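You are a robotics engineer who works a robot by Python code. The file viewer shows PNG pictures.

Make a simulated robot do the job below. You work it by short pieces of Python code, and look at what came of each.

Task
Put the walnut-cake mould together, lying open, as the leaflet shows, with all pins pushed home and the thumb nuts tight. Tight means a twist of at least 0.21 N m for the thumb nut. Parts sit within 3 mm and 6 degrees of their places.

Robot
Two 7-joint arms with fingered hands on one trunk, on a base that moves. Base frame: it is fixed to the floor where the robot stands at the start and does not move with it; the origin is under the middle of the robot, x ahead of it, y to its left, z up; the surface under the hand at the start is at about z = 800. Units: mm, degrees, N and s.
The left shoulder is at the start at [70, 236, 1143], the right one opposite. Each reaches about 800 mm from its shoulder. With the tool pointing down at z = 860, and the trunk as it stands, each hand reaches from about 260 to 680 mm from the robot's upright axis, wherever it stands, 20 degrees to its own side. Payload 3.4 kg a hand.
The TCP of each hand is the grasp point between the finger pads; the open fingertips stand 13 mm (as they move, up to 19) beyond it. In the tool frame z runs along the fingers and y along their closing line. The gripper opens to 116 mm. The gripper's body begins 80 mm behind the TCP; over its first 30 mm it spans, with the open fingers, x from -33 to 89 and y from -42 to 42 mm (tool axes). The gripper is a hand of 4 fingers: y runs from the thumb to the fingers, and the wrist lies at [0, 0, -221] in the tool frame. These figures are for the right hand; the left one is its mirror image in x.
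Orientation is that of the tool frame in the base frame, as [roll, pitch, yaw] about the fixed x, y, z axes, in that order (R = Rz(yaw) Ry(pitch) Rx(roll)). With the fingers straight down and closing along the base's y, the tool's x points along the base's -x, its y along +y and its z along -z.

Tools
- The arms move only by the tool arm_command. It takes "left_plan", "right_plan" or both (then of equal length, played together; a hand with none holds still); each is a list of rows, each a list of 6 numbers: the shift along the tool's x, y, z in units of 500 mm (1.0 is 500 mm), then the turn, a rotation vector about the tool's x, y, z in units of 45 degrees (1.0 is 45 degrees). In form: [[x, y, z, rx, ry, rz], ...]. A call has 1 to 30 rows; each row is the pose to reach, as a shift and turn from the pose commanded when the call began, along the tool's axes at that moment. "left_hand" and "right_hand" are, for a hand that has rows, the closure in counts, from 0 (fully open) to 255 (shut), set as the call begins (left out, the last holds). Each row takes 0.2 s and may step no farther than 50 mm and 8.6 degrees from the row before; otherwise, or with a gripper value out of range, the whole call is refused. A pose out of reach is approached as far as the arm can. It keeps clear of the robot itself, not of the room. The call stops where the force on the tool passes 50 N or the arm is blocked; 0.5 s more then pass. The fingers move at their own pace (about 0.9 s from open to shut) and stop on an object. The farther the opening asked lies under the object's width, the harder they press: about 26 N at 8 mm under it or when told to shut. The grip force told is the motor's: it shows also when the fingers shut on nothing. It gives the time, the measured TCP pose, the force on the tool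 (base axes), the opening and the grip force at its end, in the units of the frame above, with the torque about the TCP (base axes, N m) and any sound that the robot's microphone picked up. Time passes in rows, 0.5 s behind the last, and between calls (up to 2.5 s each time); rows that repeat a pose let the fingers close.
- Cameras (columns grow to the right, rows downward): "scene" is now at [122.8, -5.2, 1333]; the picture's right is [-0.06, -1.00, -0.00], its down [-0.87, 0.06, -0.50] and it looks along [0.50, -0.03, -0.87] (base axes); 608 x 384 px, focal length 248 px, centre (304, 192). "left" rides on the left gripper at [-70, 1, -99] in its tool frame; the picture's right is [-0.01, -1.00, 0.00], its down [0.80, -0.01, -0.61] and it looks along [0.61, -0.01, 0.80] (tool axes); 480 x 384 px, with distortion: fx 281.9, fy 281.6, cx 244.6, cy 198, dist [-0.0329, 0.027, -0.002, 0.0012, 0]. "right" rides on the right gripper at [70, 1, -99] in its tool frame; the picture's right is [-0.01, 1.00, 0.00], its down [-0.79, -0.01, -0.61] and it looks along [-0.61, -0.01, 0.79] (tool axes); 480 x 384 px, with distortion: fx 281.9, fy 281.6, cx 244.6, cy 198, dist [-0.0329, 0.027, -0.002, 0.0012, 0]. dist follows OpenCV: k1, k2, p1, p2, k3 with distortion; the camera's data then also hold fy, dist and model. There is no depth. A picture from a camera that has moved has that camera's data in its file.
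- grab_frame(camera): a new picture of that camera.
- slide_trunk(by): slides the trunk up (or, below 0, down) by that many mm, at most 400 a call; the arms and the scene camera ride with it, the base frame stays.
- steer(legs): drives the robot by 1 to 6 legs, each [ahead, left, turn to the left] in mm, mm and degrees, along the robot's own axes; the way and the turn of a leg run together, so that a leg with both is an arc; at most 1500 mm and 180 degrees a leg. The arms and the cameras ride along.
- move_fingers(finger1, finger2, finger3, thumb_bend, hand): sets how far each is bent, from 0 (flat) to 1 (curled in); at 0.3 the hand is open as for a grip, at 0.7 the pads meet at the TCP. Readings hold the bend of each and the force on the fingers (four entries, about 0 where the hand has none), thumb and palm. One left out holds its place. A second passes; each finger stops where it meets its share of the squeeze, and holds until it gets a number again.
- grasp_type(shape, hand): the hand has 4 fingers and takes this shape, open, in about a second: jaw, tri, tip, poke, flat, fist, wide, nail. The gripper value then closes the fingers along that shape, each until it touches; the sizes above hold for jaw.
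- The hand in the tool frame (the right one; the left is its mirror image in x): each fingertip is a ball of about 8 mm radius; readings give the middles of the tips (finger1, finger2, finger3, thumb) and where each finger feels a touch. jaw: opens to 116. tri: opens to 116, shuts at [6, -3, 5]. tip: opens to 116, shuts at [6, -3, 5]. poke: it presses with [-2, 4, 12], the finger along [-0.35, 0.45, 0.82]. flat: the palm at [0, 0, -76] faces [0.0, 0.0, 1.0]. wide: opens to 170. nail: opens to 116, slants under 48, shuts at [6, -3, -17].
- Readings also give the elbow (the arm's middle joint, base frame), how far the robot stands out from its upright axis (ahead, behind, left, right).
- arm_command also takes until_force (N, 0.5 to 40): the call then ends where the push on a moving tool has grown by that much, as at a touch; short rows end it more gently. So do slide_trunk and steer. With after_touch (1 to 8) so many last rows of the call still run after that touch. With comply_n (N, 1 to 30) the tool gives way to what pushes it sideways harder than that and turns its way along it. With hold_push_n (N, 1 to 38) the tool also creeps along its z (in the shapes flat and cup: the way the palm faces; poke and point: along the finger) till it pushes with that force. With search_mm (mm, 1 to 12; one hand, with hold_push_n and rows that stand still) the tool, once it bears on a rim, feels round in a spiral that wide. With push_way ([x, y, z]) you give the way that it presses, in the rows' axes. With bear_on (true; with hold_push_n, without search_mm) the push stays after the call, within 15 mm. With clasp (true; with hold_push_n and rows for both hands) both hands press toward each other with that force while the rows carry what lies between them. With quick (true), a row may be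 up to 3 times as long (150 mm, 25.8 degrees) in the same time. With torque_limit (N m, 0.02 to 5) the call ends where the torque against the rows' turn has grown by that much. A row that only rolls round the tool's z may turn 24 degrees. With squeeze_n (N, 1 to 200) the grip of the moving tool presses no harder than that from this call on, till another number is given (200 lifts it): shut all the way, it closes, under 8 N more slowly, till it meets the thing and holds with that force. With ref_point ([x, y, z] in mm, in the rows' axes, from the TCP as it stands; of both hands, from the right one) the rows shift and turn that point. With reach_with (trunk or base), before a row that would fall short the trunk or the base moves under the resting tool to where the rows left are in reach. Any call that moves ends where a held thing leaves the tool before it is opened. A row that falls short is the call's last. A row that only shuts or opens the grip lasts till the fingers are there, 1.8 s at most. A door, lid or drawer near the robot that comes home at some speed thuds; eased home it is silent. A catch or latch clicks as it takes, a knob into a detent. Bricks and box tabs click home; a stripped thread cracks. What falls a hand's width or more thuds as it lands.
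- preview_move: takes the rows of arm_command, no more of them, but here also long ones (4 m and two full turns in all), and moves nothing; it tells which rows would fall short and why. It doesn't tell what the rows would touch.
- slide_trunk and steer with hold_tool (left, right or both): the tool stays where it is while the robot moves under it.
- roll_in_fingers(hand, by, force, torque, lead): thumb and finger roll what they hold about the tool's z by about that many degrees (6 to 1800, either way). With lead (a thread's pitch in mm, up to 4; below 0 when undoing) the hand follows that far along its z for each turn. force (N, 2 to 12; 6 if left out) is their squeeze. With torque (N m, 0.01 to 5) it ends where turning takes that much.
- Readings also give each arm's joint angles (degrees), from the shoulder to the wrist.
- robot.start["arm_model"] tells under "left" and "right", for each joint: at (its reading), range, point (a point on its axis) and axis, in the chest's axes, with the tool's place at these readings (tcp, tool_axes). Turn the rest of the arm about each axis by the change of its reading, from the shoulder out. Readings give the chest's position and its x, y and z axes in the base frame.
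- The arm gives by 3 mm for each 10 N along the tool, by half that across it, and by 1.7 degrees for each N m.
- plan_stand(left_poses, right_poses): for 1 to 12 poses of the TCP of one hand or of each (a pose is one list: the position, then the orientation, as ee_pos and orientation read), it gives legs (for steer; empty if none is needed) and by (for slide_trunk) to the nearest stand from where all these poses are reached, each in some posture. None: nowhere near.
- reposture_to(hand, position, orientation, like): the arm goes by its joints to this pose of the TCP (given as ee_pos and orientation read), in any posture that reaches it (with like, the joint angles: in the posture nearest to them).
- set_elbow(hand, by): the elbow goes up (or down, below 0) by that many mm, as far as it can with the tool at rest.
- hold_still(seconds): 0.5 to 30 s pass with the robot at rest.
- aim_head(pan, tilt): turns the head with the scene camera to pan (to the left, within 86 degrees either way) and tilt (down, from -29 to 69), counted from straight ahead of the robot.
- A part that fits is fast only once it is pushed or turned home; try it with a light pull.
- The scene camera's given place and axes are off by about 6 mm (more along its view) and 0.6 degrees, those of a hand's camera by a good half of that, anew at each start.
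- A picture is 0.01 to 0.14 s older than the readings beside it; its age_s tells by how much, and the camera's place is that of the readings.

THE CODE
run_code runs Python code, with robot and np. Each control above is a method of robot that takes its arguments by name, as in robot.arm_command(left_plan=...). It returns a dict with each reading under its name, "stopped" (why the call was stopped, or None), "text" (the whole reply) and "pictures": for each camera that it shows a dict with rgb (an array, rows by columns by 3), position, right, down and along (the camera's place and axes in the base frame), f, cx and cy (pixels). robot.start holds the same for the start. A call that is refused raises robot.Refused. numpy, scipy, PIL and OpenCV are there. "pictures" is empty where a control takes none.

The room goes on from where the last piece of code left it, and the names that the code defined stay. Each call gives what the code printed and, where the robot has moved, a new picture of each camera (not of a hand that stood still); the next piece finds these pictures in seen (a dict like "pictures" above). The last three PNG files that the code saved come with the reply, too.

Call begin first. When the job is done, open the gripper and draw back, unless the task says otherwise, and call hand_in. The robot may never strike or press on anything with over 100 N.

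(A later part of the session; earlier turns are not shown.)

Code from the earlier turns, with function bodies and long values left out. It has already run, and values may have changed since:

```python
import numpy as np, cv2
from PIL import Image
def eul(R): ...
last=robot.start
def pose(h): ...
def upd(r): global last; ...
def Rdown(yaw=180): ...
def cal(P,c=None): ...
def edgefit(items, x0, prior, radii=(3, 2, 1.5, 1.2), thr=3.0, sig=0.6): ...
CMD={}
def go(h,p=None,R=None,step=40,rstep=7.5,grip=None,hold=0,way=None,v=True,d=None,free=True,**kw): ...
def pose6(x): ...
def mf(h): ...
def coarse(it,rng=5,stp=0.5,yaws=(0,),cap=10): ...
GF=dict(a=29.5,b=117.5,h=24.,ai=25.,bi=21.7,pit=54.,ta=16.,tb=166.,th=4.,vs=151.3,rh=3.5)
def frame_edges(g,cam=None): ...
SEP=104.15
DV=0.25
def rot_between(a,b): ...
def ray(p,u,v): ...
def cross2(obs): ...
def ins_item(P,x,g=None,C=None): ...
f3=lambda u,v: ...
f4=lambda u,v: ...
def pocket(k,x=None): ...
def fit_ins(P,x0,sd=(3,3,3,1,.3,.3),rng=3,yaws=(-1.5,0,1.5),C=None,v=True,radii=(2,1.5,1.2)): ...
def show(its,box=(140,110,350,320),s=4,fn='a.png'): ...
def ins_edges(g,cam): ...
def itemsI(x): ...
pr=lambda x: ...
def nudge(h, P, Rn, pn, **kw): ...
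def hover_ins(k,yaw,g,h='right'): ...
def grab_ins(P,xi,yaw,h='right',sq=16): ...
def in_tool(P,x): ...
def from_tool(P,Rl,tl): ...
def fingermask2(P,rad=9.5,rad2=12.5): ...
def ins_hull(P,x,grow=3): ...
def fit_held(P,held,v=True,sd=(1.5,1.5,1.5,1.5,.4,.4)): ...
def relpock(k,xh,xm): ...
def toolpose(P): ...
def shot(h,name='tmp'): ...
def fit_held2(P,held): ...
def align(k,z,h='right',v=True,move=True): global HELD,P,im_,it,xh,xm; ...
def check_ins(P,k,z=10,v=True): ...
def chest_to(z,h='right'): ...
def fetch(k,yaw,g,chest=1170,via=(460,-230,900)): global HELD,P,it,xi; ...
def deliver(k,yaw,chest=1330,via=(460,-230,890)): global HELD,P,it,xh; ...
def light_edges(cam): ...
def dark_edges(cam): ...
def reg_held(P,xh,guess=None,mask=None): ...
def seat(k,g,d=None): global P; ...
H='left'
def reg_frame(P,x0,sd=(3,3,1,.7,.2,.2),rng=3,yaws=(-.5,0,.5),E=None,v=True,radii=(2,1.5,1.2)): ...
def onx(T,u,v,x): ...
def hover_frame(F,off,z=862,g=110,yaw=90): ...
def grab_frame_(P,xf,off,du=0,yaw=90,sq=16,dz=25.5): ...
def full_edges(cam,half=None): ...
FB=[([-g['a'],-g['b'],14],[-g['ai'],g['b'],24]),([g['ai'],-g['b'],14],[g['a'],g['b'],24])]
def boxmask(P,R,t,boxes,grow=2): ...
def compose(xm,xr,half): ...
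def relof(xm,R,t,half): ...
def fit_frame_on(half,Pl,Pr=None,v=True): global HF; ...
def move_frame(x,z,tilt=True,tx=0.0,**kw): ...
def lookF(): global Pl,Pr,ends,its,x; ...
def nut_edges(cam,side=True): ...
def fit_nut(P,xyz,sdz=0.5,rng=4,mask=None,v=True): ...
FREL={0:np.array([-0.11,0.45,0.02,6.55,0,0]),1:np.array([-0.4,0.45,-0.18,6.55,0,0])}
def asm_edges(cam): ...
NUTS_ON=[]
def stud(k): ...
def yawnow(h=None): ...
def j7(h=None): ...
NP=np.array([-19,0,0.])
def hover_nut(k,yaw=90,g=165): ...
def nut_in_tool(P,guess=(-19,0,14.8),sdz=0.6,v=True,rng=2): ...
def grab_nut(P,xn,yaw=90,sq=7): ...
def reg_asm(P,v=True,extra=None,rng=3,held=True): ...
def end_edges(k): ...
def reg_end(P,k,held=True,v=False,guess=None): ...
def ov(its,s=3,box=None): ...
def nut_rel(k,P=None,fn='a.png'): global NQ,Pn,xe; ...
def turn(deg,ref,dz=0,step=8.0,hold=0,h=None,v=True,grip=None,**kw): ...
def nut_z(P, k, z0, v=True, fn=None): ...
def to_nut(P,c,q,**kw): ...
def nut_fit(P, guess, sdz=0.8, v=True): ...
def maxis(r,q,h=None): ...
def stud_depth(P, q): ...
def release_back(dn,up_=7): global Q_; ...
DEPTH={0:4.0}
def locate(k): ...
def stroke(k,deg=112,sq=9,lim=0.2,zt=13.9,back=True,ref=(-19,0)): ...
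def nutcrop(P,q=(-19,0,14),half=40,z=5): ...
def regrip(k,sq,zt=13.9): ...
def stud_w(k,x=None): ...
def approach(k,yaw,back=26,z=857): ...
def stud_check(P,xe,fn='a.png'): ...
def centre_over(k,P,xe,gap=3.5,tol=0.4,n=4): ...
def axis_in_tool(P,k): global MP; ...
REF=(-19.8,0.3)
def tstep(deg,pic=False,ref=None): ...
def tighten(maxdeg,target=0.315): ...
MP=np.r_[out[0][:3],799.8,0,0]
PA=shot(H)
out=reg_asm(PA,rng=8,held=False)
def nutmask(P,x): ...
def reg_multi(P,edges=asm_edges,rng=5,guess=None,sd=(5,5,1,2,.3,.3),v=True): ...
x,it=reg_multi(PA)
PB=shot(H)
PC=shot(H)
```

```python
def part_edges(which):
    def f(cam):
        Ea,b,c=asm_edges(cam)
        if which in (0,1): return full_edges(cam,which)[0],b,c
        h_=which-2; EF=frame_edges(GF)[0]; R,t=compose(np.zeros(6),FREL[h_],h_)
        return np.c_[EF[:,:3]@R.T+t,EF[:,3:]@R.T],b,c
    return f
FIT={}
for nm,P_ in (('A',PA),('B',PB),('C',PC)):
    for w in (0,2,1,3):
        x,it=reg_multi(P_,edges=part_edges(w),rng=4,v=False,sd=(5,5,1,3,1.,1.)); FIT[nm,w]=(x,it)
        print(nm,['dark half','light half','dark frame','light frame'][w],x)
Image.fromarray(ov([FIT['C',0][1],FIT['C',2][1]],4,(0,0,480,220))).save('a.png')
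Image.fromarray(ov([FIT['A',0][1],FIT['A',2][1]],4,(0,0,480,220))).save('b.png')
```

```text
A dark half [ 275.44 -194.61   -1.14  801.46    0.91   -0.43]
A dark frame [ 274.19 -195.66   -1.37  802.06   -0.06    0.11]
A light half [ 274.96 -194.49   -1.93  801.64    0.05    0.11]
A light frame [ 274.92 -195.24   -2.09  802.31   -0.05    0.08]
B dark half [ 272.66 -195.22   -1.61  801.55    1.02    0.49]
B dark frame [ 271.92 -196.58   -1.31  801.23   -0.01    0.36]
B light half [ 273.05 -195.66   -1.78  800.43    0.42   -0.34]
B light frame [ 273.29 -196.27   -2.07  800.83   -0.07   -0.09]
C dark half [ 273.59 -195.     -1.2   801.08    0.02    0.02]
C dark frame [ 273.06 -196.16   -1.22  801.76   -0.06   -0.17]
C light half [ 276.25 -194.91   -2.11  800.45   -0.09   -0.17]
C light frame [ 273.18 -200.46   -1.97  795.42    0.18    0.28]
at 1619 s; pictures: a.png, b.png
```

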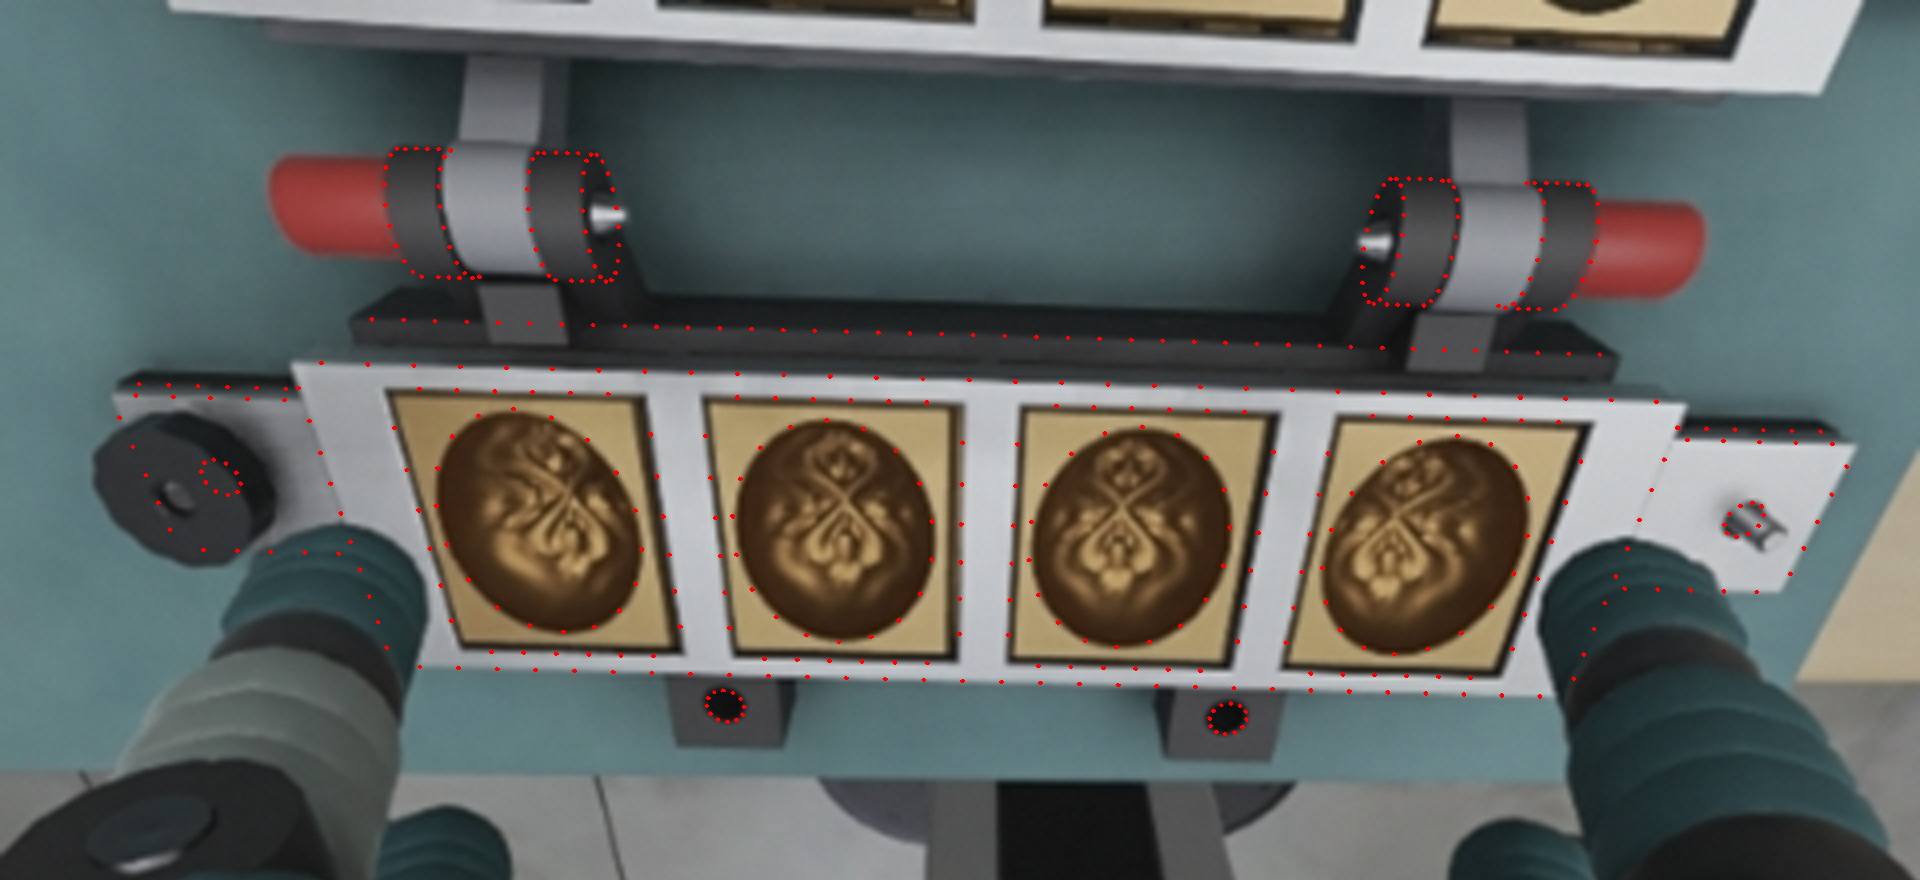

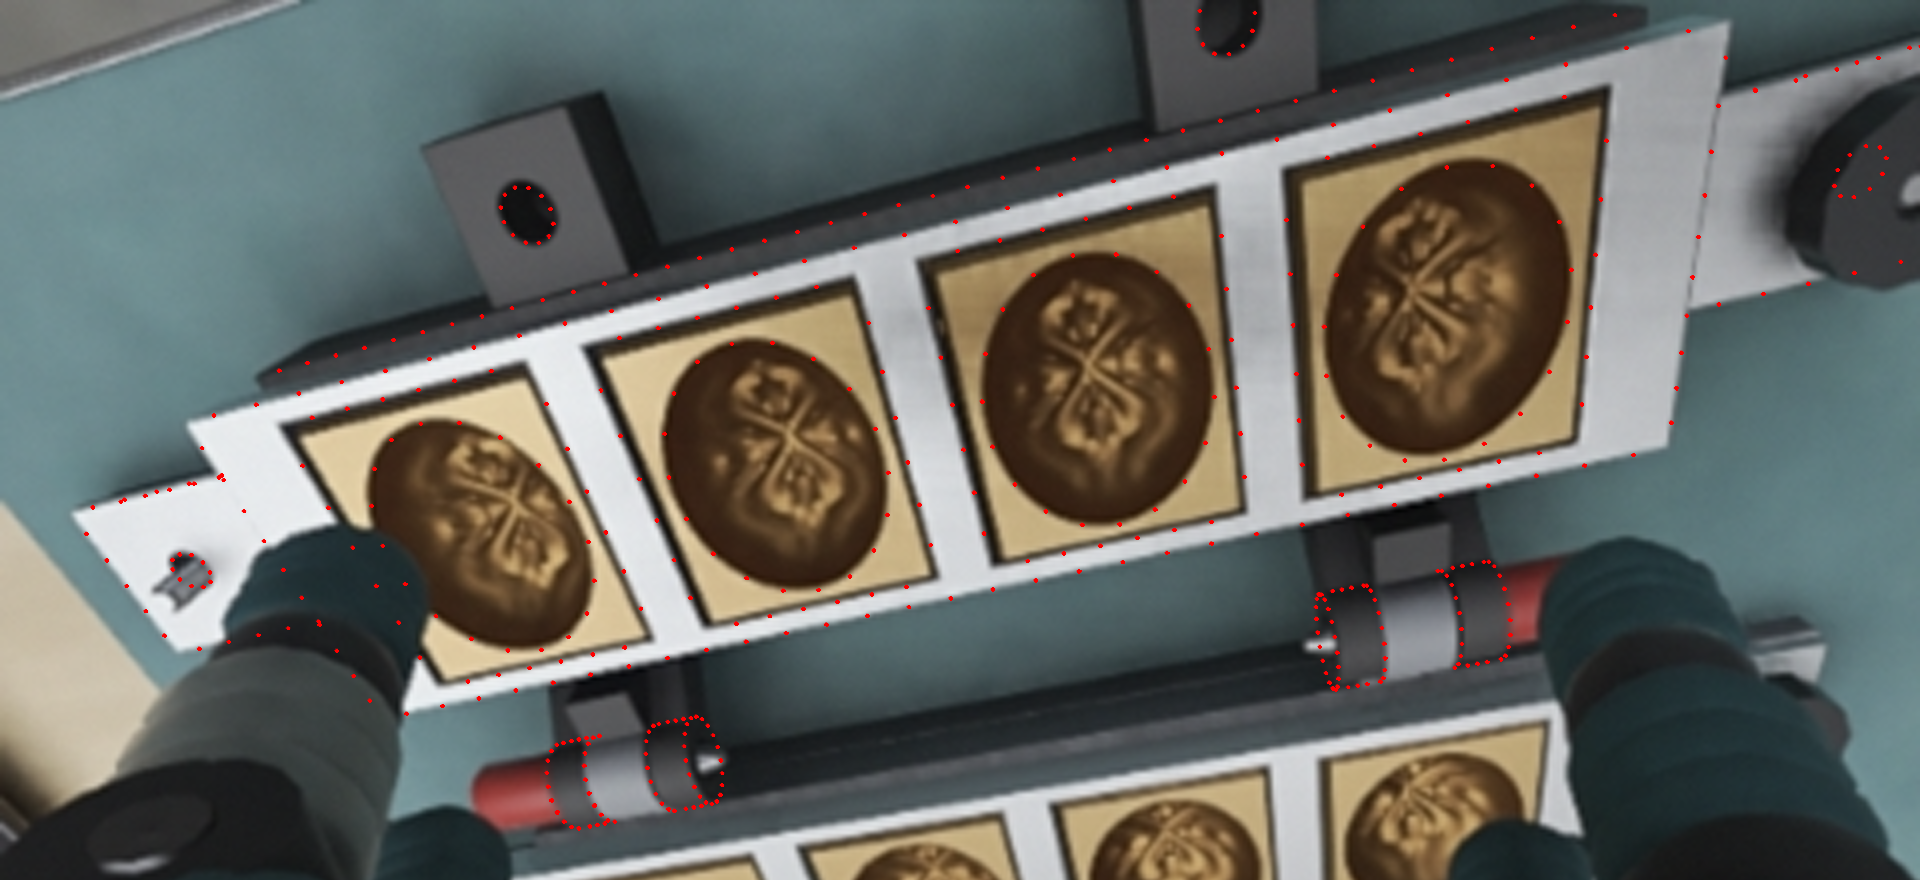

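```python
FREL[0]=FREL[0]+[-0.8,-1.2,0,0.2,0,0]; FREL[1]=FREL[1]+[0.1,-0.7,0,0.2,0,0]
MPd=np.array([273.9,-195.,-1.25,800.3,0,0]); MPl=np.array([274.2,-195.,-2.0,800.3,0,0]); MP=MPd.copy()
go(H,[270,-60,915],Rdown(265),step=30,grip=165,v=False); go(H,[245,80,880],Rdown(355),step=25,v=False)
P,xn,it=hover_nut(1,yaw=355)
r=grab_nut(P,xn,yaw=355)
go(H,d=[0,0,12],step=3,free=False,v=False)
go(H,d=[0,0,45],step=8,v=False)
P=shot(H); NQ,it=nut_in_tool(P); print(last[H+'_finger forces'],last[H+'_finger_gap'])
```

```text
nut [219.09  82.4  799.43] [41] 0.33
l t 1630.7 pos [241.4  81.6 813.8] ori [179.9   0.   -5.1] F [0.1, 0.4, 1.9] M [0.02, 0.03, -0.02] gap 40.7 ff 0.1
  >> left_touch: [-, -, -, [-18.6, -31.0, 14.2]]
nut in tool [-17.88   0.84  14.58]
l t 1633.3 pos [242.2  80.1 814.5] ori [179.8   0.1  -5.1] F [0.4, 0.3, 1.3] M [-0.03, 0.03, 0.01] gap 16.2 ff 3.4
  >> left_touch: [[-19.2, 16.1, 6.5], -, -, [-19.8, -12.8, 4.4]]
[4.8, 0.0, 0.1, 0.0, 3.3, 0.0] [[-18.6, 20.8, 5.2], [19.1, 4.6, 3.9], [18.5, -6.9, 3.1], [-18.6, -18.5, 3.3]] [0.09 0.84 2.24]
nut in tool [-19.09   0.69  14.7 ]
[2.9, 0.0, 0.0, 0.0, 2.8, 0.0] 15.9
at 1636 s; pictures: scene, left
```

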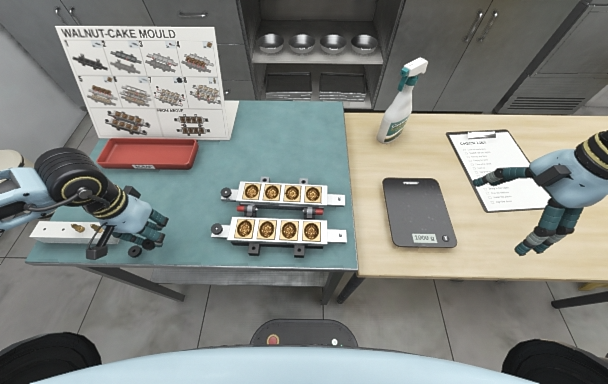

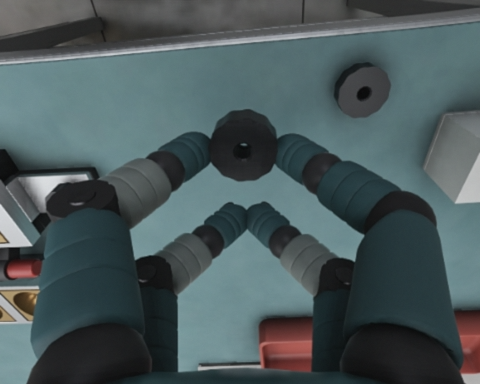

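```python
go(H,d=[10,0,-48],step=8,v=False)
r=go(H,d=[0,0,0],grip=255,squeeze_n=7.5,hold=6,free=False); print(r[H+'_finger forces'])
P=shot(H); NQ,it=nut_in_tool(P); Image.fromarray(ov([it],3,(120,60,360,240))).save('a.png')
```

```text
l t 1639.4 pos [251.6  80.6 820.4] ori [179.9   0.   -5.1] F [0.2, -0.5, -0.4] M [0.04, -0.01, 0.0] gap 15.9 ff 3.3
  >> left_touch: [[-19.4, 14.8, 5.1], -, -, [-19.9, -11.9, 4.1]]
[2.9, 0.1, 0.1, 0.0, 2.8, 0.1]
nut in tool [-19.24   0.71  14.69]
at 1639 s; pictures: scene, left, a.png
```

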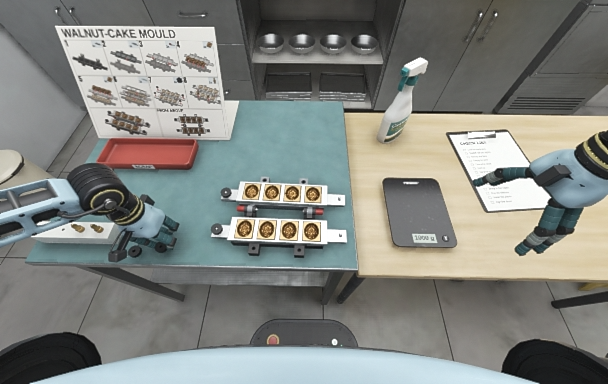

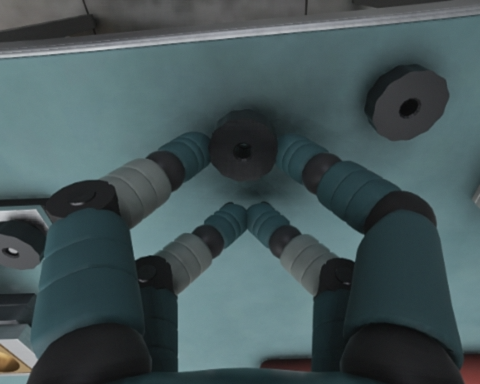

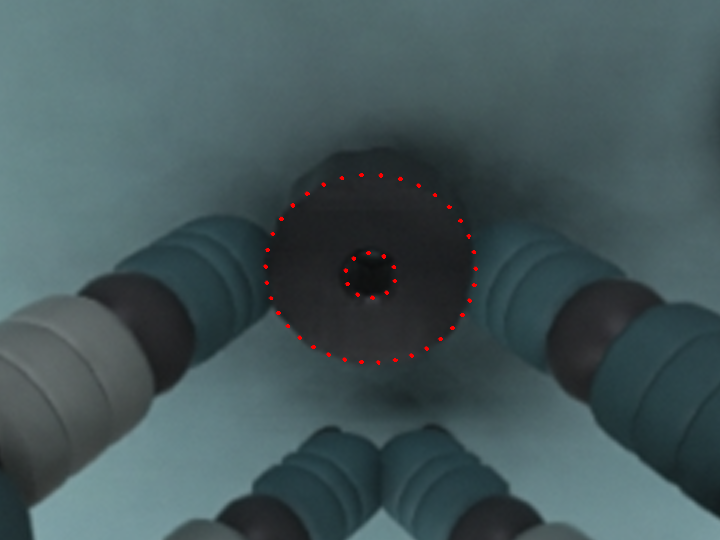

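```python
r=go(H,d=[0,0,-9],step=0.8,until_force=2,free=False)
go(H,d=[0,0,0.3],grip=190,hold=4,free=False,v=False)
go(H,d=[0,0,0.7],hold=2,free=False,v=False); print(mf(H))
P=shot(H); q,it=nut_in_tool(P,rng=3)
e=CMD[H][1]@((q-NP)*[1,1,0])
r=go(H,d=(e*0.7 if np.linalg.norm(e)>1 else 0*e),grip=255,squeeze_n=7,hold=9,free=False); print(r[H+'_finger forces'],mf(H))
go(H,d=[0,0,12],step=3,free=False,v=False)
P=shot(H); NQ,it=nut_in_tool(P); print(last[H+'_finger forces'],last[H+'_finger_gap'])
```

```text
l t 1642.0 pos [251.9  79.7 815.2] ori [179.9   0.1  -5.1] F [-0.2, 0.6, -0.7] M [-0.01, -0.01, -0.01] gap 15.9 ff 3.4
  >> left_touch: [[-19.4, 15.1, 4.6], -, -, [-20.5, -11.6, 3.9]]
[-0.29  0.31  0.04]
nut in tool [-19.23   0.1   14.86]
l t 1647.1 pos [250.9  78.8 814.7] ori [179.9   0.1  -5.1] F [0.6, 0.3, -0.1] M [0.02, -0.02, -0.03] gap 16.1 ff 6.8
  >> left_touch: [[-18.5, 13.2, 3.8], -, -, [-20.1, -14.0, 3.7]]
[5.8, 0.0, 0.1, 0.1, 5.6, 0.1] [ 0.07 -0.21  0.05]
nut in tool [-19.28  -1.04  14.69]
[5.7, 0.0, 0.0, 0.0, 5.5, 0.1] 16.1
at 1648 s; pictures: scene, left
```

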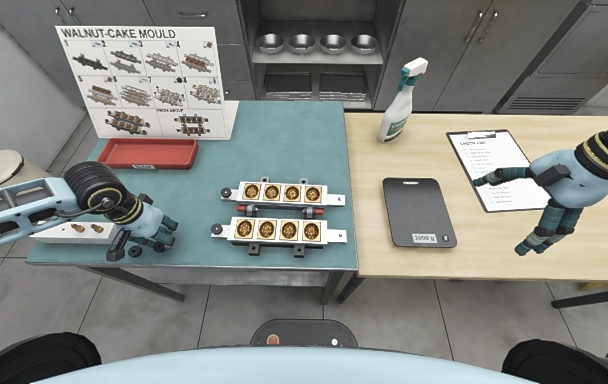

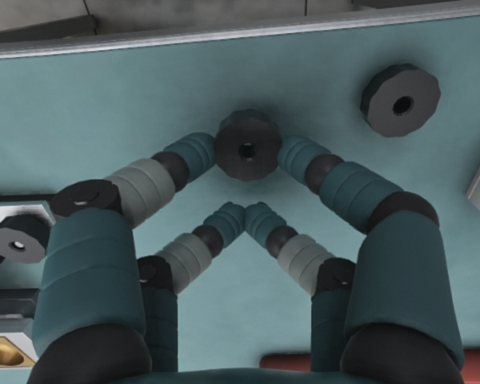

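```python
go(H,d=[0,0,50],step=8,v=False)
go(H,[290,-200,875],Rdown(335),step=16,rstep=4,v=False); print(j7(H),last[H+'_finger forces'])
approach(1,335); print(j7(H),pose(H)[0])
P=shot(H); NQ,it=nut_in_tool(P,NQ)
xe,im_,info=reg_end(P,1,v=True)
Image.fromarray(ov([im_,it],3,(0,0,480,300))).save('b.png'); stud_check(P,xe)
```

```text
146.8 [5.5, 0.1, 0.1, 0.0, 5.6, 0.0]
146.9 [ 310.2 -367.5  857.3]
nut in tool [-19.4   -1.3   14.41]
end [ 270.62 -347.23   -1.42  800.44   -0.02    0.08] [86] 0.12
at 1659 s; pictures: scene, left, b.png, a.png
```

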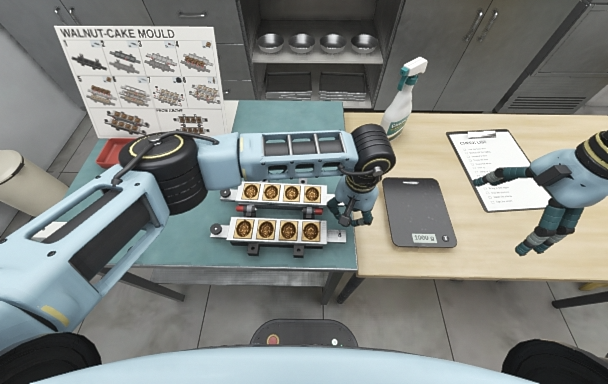

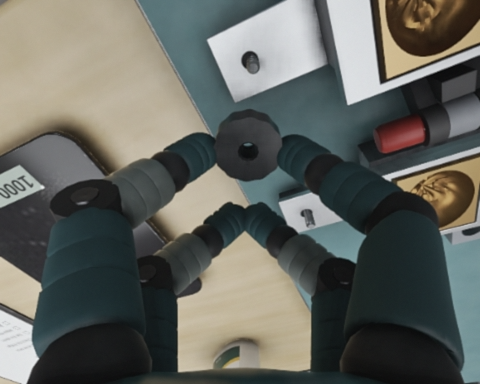

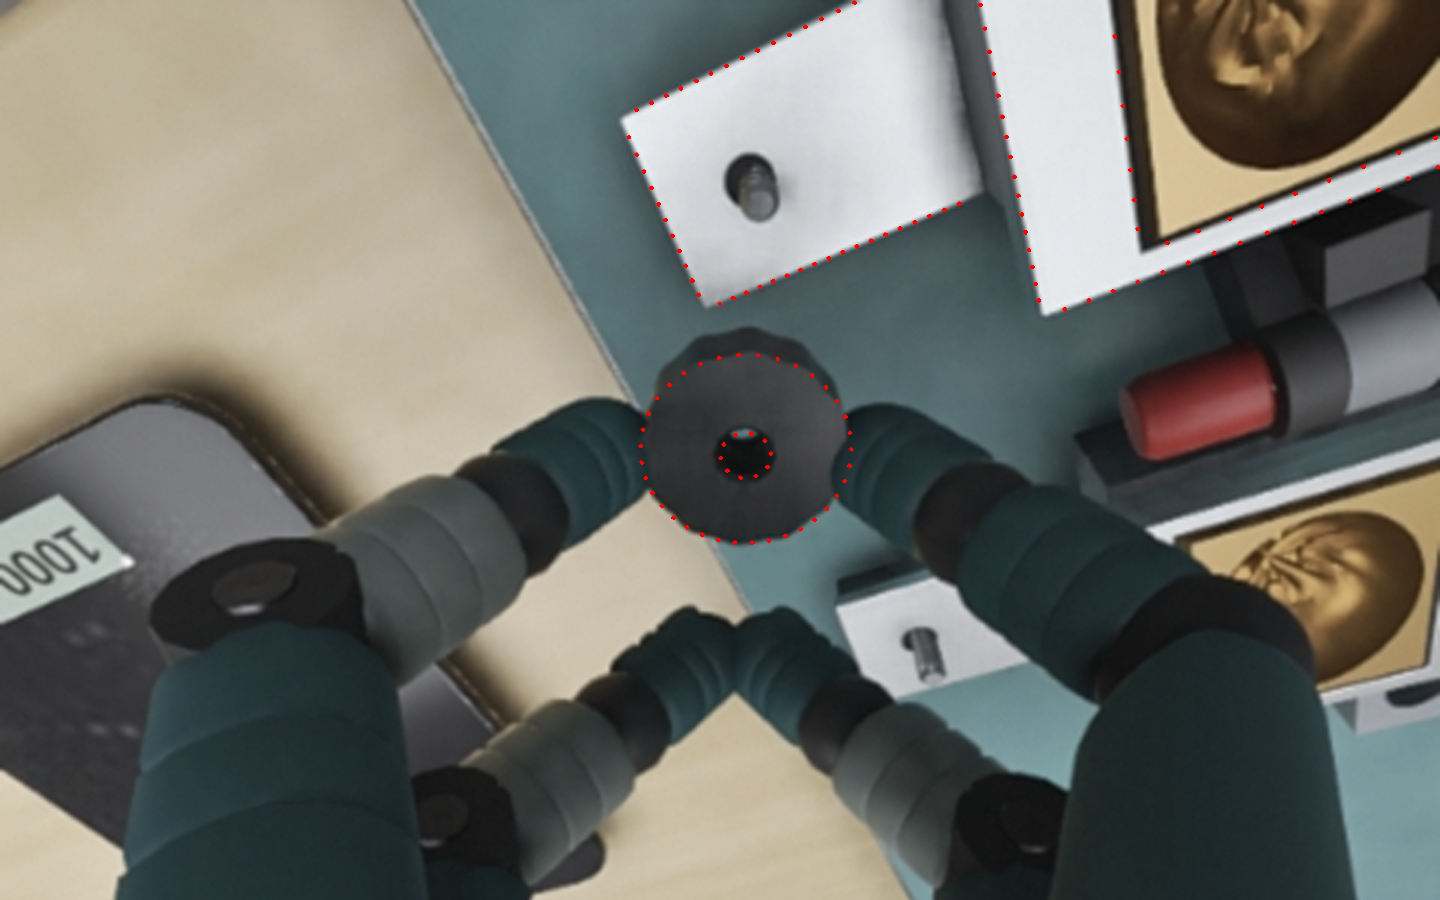

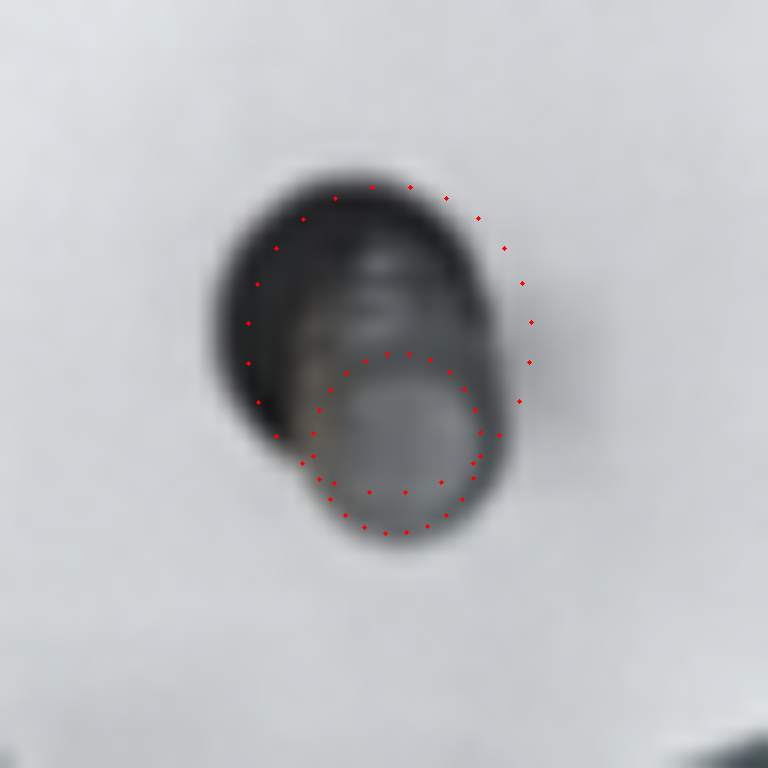

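```python
R=Rdown(356); c=stud_w(1)-R@NQ
go(H,[c[0],c[1],857],R,step=8,rstep=4,hold=2,v=False); print(j7(H))
P=shot(H); NQ,it=nut_in_tool(P,NQ); xe,im_,info=reg_end(P,1,v=True)
d=centre_over(1,P,xe,tol=0.5); print(pose(H)[0],eul(pose(H)[1]),j7(H))
```

```text
171.2
nut in tool [-19.4   -1.52  14.71]
end [ 271.2  -348.32   -1.43  800.67    0.14    0.12] [95] 0.17
nut [-19.5   -1.52  14.74] rel to stud top [0.74 0.5  3.28] end [ 271.23 -348.39   -1.41  800.73    0.12    0.11] [65] 0.15
nut [-19.48  -1.5   14.7 ] rel to stud top [-0.36 -0.51  3.97] end [ 271.48 -347.63   -1.46  801.88    0.14    0.08] [64] 0.13
nut [-19.44  -1.51  14.74] rel to stud top [-0.32 -0.17  4.01] end [ 271.47 -347.66   -1.44  801.9     0.12    0.12] [67] 0.13
[ 290.8 -350.8  841.5] [-179.9    0.    -4. ] 170.7
at 1665 s; pictures: scene, left, a.png
```

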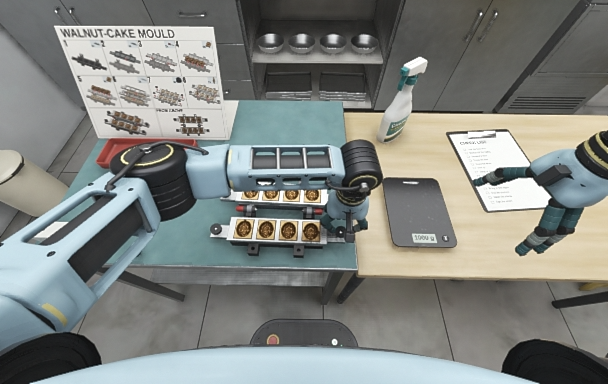

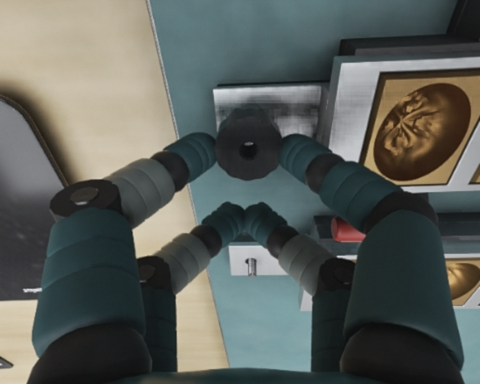

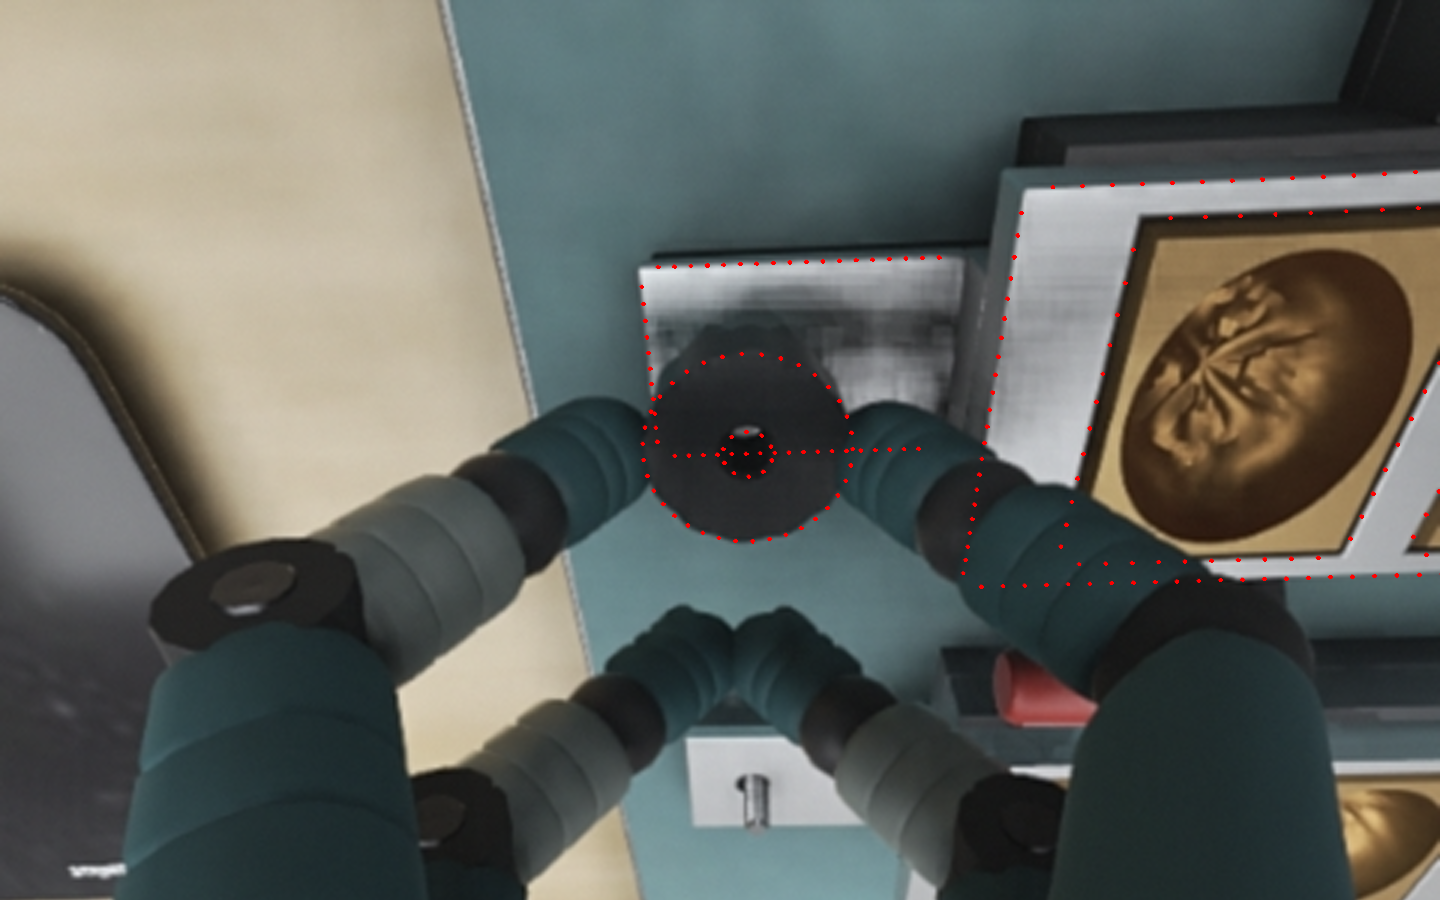

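```python
r=go(H,d=[0.2,0.1,-11],step=0.8,until_force=2.0,free=False)
d=nut_rel(1); r=upd(robot.hold_still(seconds=0.5)); print(mf(H),r[H+'_finger forces'])
```

```text
l t 1667.6 pos [ 291.8 -347.8  831.8] ori [-179.9    0.    -4. ] F [0.1, 0.8, -0.6] M [-0.01, -0.01, 0.02] gap 17.0 ff 3.0
  >> left_touch: [[-18.9, 13.1, 5.1], -, -, [-19.3, -13.1, 3.8]]
nut [-19.59  -0.97  14.79] rel to stud top [ 0.39  0.16 -7.  ] end [ 270.89 -347.56   -1.48  801.27    0.04    0.14] [53] 0.15
[-0.18  0.35  0.25] [2.1, 0.0, 0.0, 0.1, 2.0, 0.0]
at 1668 s; pictures: scene, left, a.png
```

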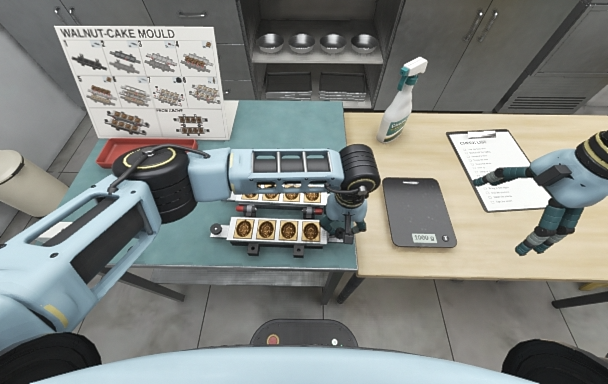

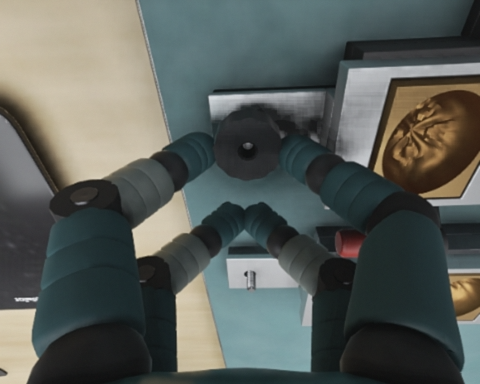

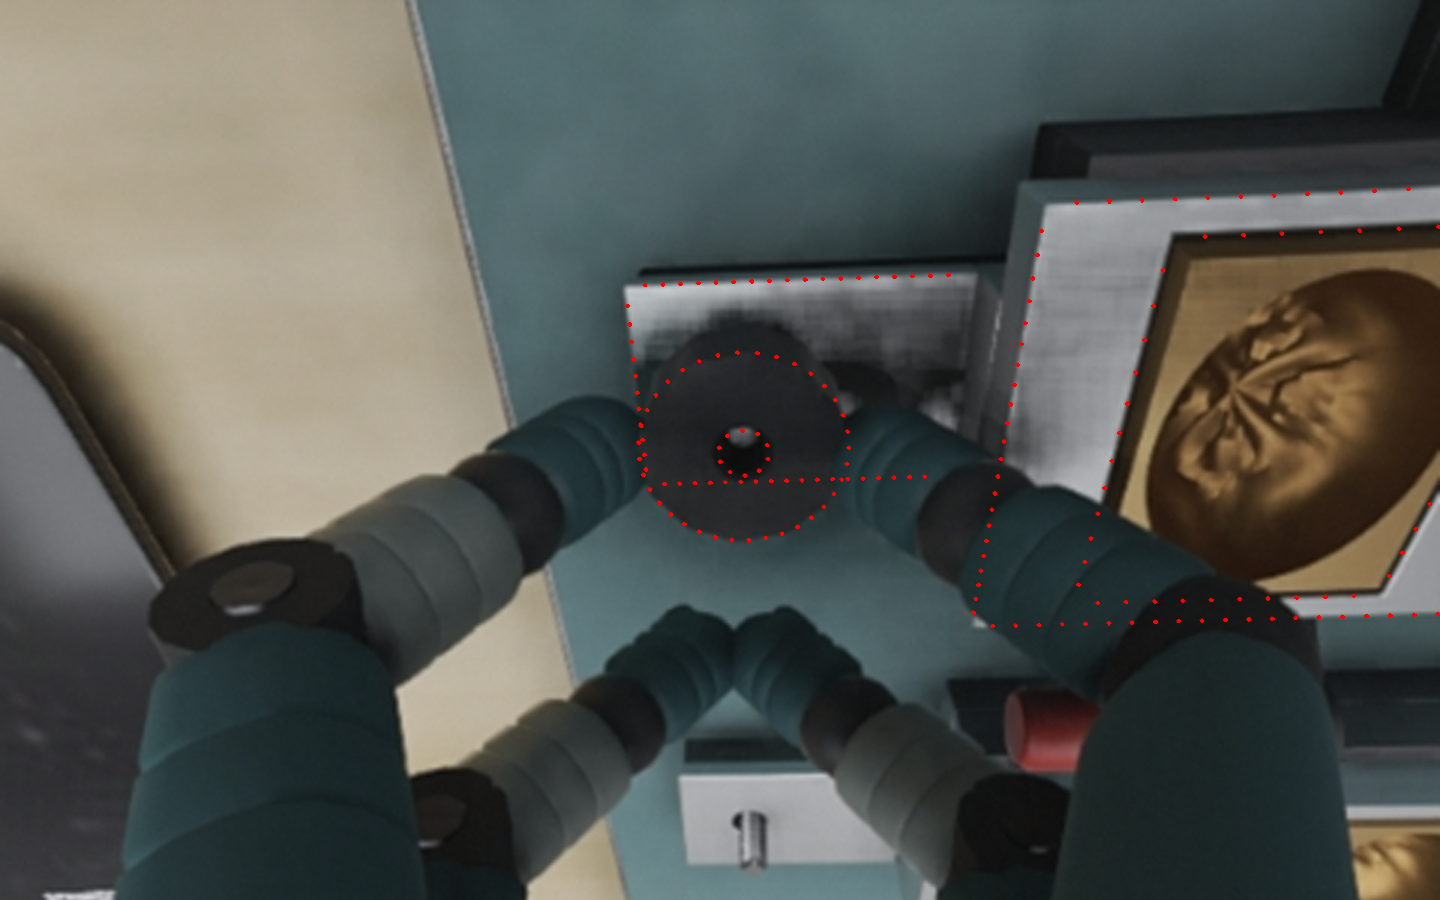

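```python
z0=pose(H)[0][2]
r=turn(144,NQ,hold=3,hold_push_n=1.2,torque_limit=0.14); print('dz',pose(H)[0][2]-z0, yawnow())
d=nut_rel(1); print(stud_depth(Pn,NQ))
```

```text
l t 1672.9 pos [ 254.9 -355.8  828. ] ori [-179.9    0.4 -147.6] F [-1.4, -0.4, 0.5] M [0.02, 0.0, 0.02] gap 17.0 ff 4.2
  >> left_touch: [[-19.2, 13.1, 4.8], -, -, [-17.4, -13.2, 3.8]]
   j7 36.3 mean [-1.82 -0.95  0.64] [2.9, 0.1, 0.0, 0.0, 2.3, 0.0]
dz -3.7999999999999545 -147.6
nut [-20.19  -0.94  14.81] rel to stud top [ 2.56  1.31 -8.27] end [ 270.16 -347.78   -1.12  800.25    0.06   -0.07] [68] 0.11
-0.41218764388299967
at 1673 s; pictures: scene, left, a.png
```

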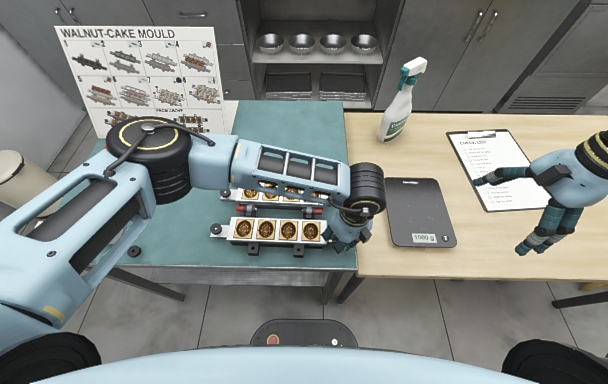

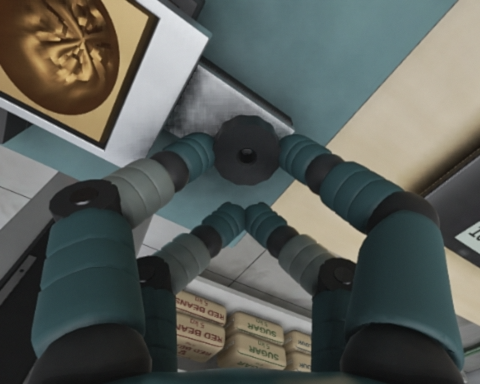

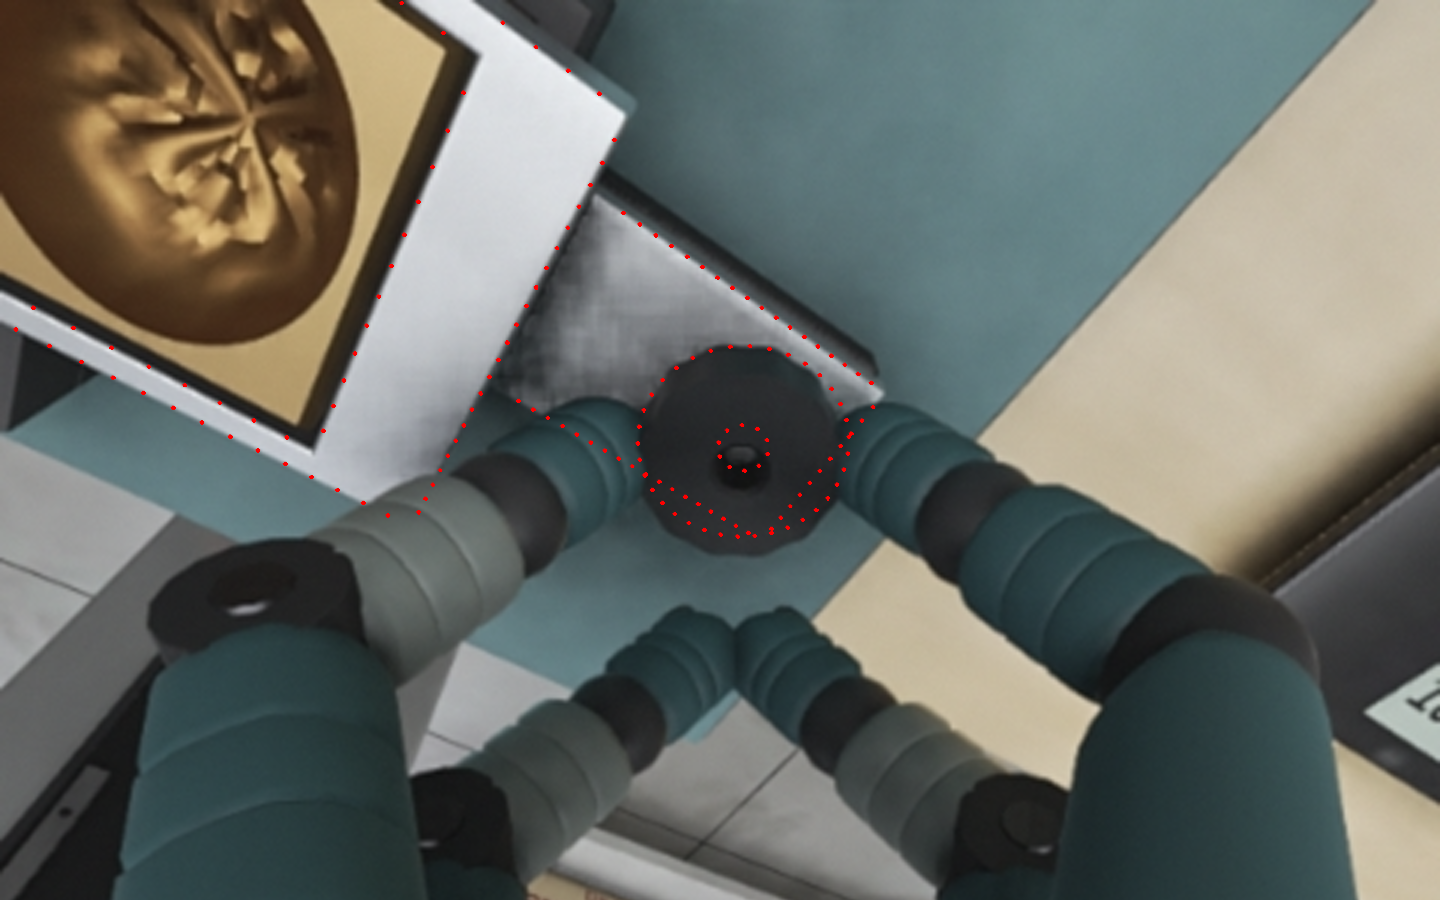

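```python
DEPTH[1]=4.7; ims=[]; MP[:2]+=xe[:2]-stud_w(1)[:2]
release_back(113); print(yawnow(),pose(H)[0],j7(H))
for i in range(4):
    s=stroke(1,deg=112,ref=REF)
    if s!='ok': break
Image.fromarray(np.hstack(ims)).save('a.png'); print(MP,yawnow())
```

```text
-34.89999999999999 [ 287.2 -357.6  835.8] 141.1
q [-17.54  -0.76  20.53] axis [-17.96  -0.59] depth 4.85 turned 112 z 830.4 F0 [-0.03  0.04 -0.29] F1 [ 3.06 -0.06  0.19] Max 0.051  
q [-18.07   0.23  21.69] axis [-18.32   0.31] depth 4.33 turned 112 z 830.0 F0 [-0.05 -0.06 -0.02] F1 [-0.68  0.93 -0.03] Max 0.042  
q [-18.31  -1.67  21.57] axis [-18.63  -1.54] depth 4.35 turned 112 z 827.9 F0 [-0.12 -0.03  0.01] F1 [1.6  0.64 0.19] Max 0.068  
q [-16.85  -1.62  21.48] axis [-17.04  -1.51] depth 3.84 turned 112 z 826.8 F0 [ 0.35 -0.48  0.01] F1 [ 4.82 -0.29  0.43] Max 0.055  
[ 274.4  -195.03   -1.25  800.3     0.      0.  ] -34.29999999999999
at 1728 s; pictures: scene, left, a.png
```

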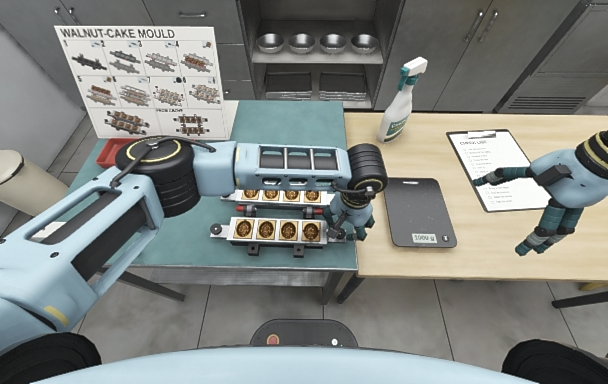

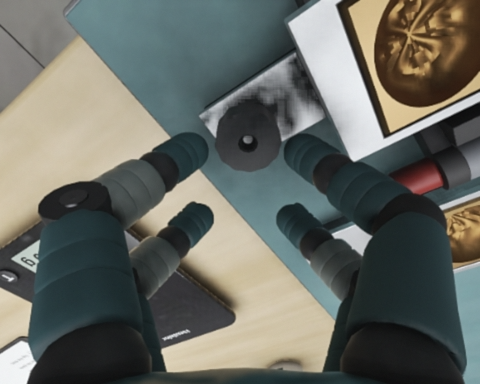

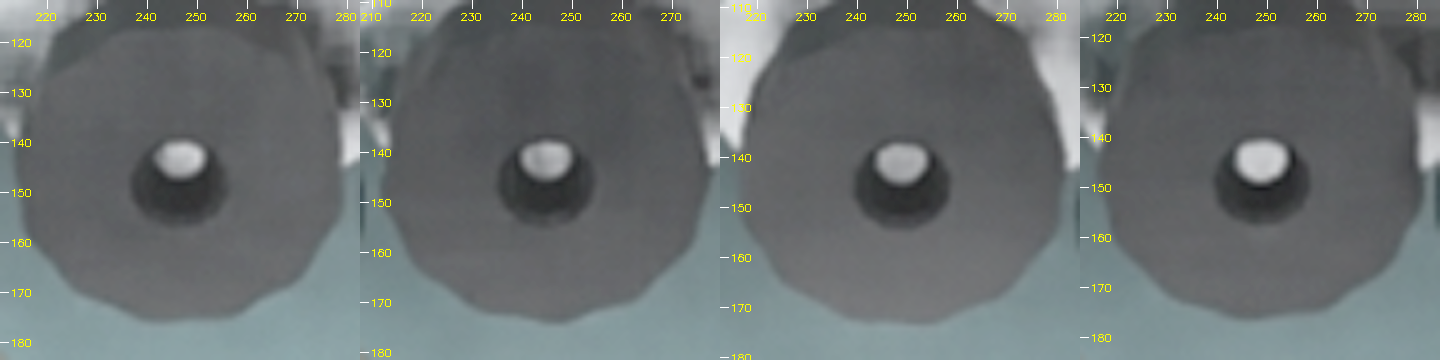

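```python
ims=[]
for i in range(6):
    s=stroke(1,deg=112,ref=REF,sq=10)
    if s!='ok': break
Image.fromarray(np.hstack(ims[-5:])).save('a.png'); print(MP,yawnow(),DEPTH)
```

```text
q [-19.52  -1.13  21.39] axis [-19.74  -0.97] depth 3.93 turned 112 z 826.8 F0 [-0.01 -0.02 -0.23] F1 [ 0.3  -2.31 -0.15] Max 0.004  
q [-17.61  -2.21  21.23] axis [-17.81  -1.98] depth 3.46 turned 113 z 827.1 F0 [ 0.13 -0.05 -0.14] F1 [ 3.6  -1.38 -1.22] Max 0.066  
q [-18.76  -1.25  21.14] axis [-18.92  -1.09] depth 2.92 turned 112 z 828.4 F0 [-0.2  -0.32 -0.25] F1 [-0.56 -0.17 -0.39] Max 0.033  
q [-17.76  -0.96  21.26] axis [-17.93  -0.88] depth 2.69 turned 112 z 825.6 F0 [ 0.16 -0.03  0.02] F1 [2.84 1.26 0.17] Max 0.046  
q [-17.09  -1.69  20.65] axis [-17.33  -1.4 ] depth 2.49 turned 112 z 825.8 F0 [ 0.06 -0.54 -0.31] F1 [ 2.23 -0.44  0.08] Max 0.048  
q [-19.11  -1.66  20.83] axis [-19.37  -1.54] depth 2.31 turned 112 z 828.4 F0 [ 0.07  0.09 -0.13] F1 [1.37 1.03 0.16] Max 0.030  
[ 274.98 -195.36   -1.25  800.3     0.      0.  ] -33.1 {0: 1.9, 2: 1.2, 1: np.float64(2.0510694444444453)}
at 1800 s; pictures: scene, a.png
```

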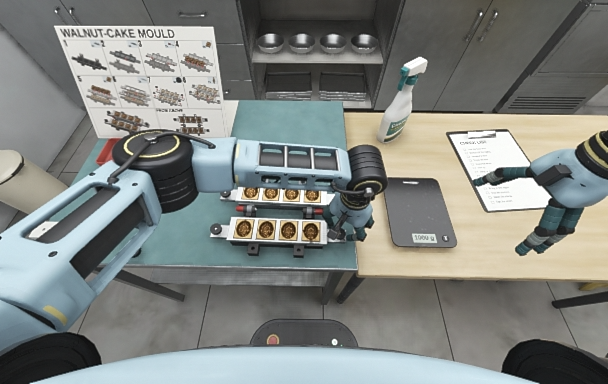

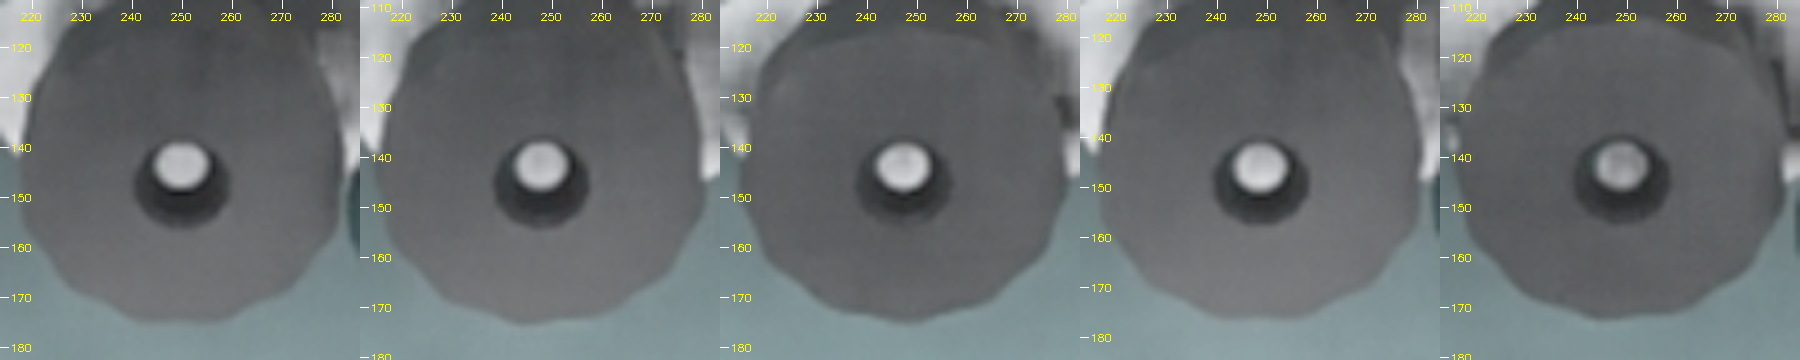

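```python
ims=[]
for i in range(5):
    s=stroke(1,deg=112,ref=REF,sq=12)
    if s!='ok': break
Image.fromarray(np.hstack(ims[-5:])).save('a.png'); print(MP,yawnow(),DEPTH)
```

```text
q [-17.96  -1.29  22.46] axis [-18.1   -1.28] depth 2.06 turned 14 z 825.6 F0 [ 0.54  0.24 -0.65] F1 [ 6.64  3.88 -0.2 ] Max 0.026 stopped in row 4 (left hand): the torque grew by the amount asked; the commanded pose is now the measured one 
[ 274.91 -195.22   -1.25  800.3     0.      0.  ] -46.89999999999999 {0: 1.9, 2: 1.2, 1: np.float64(2.018486111111112)}
at 1805 s; pictures: scene, left, a.png
```

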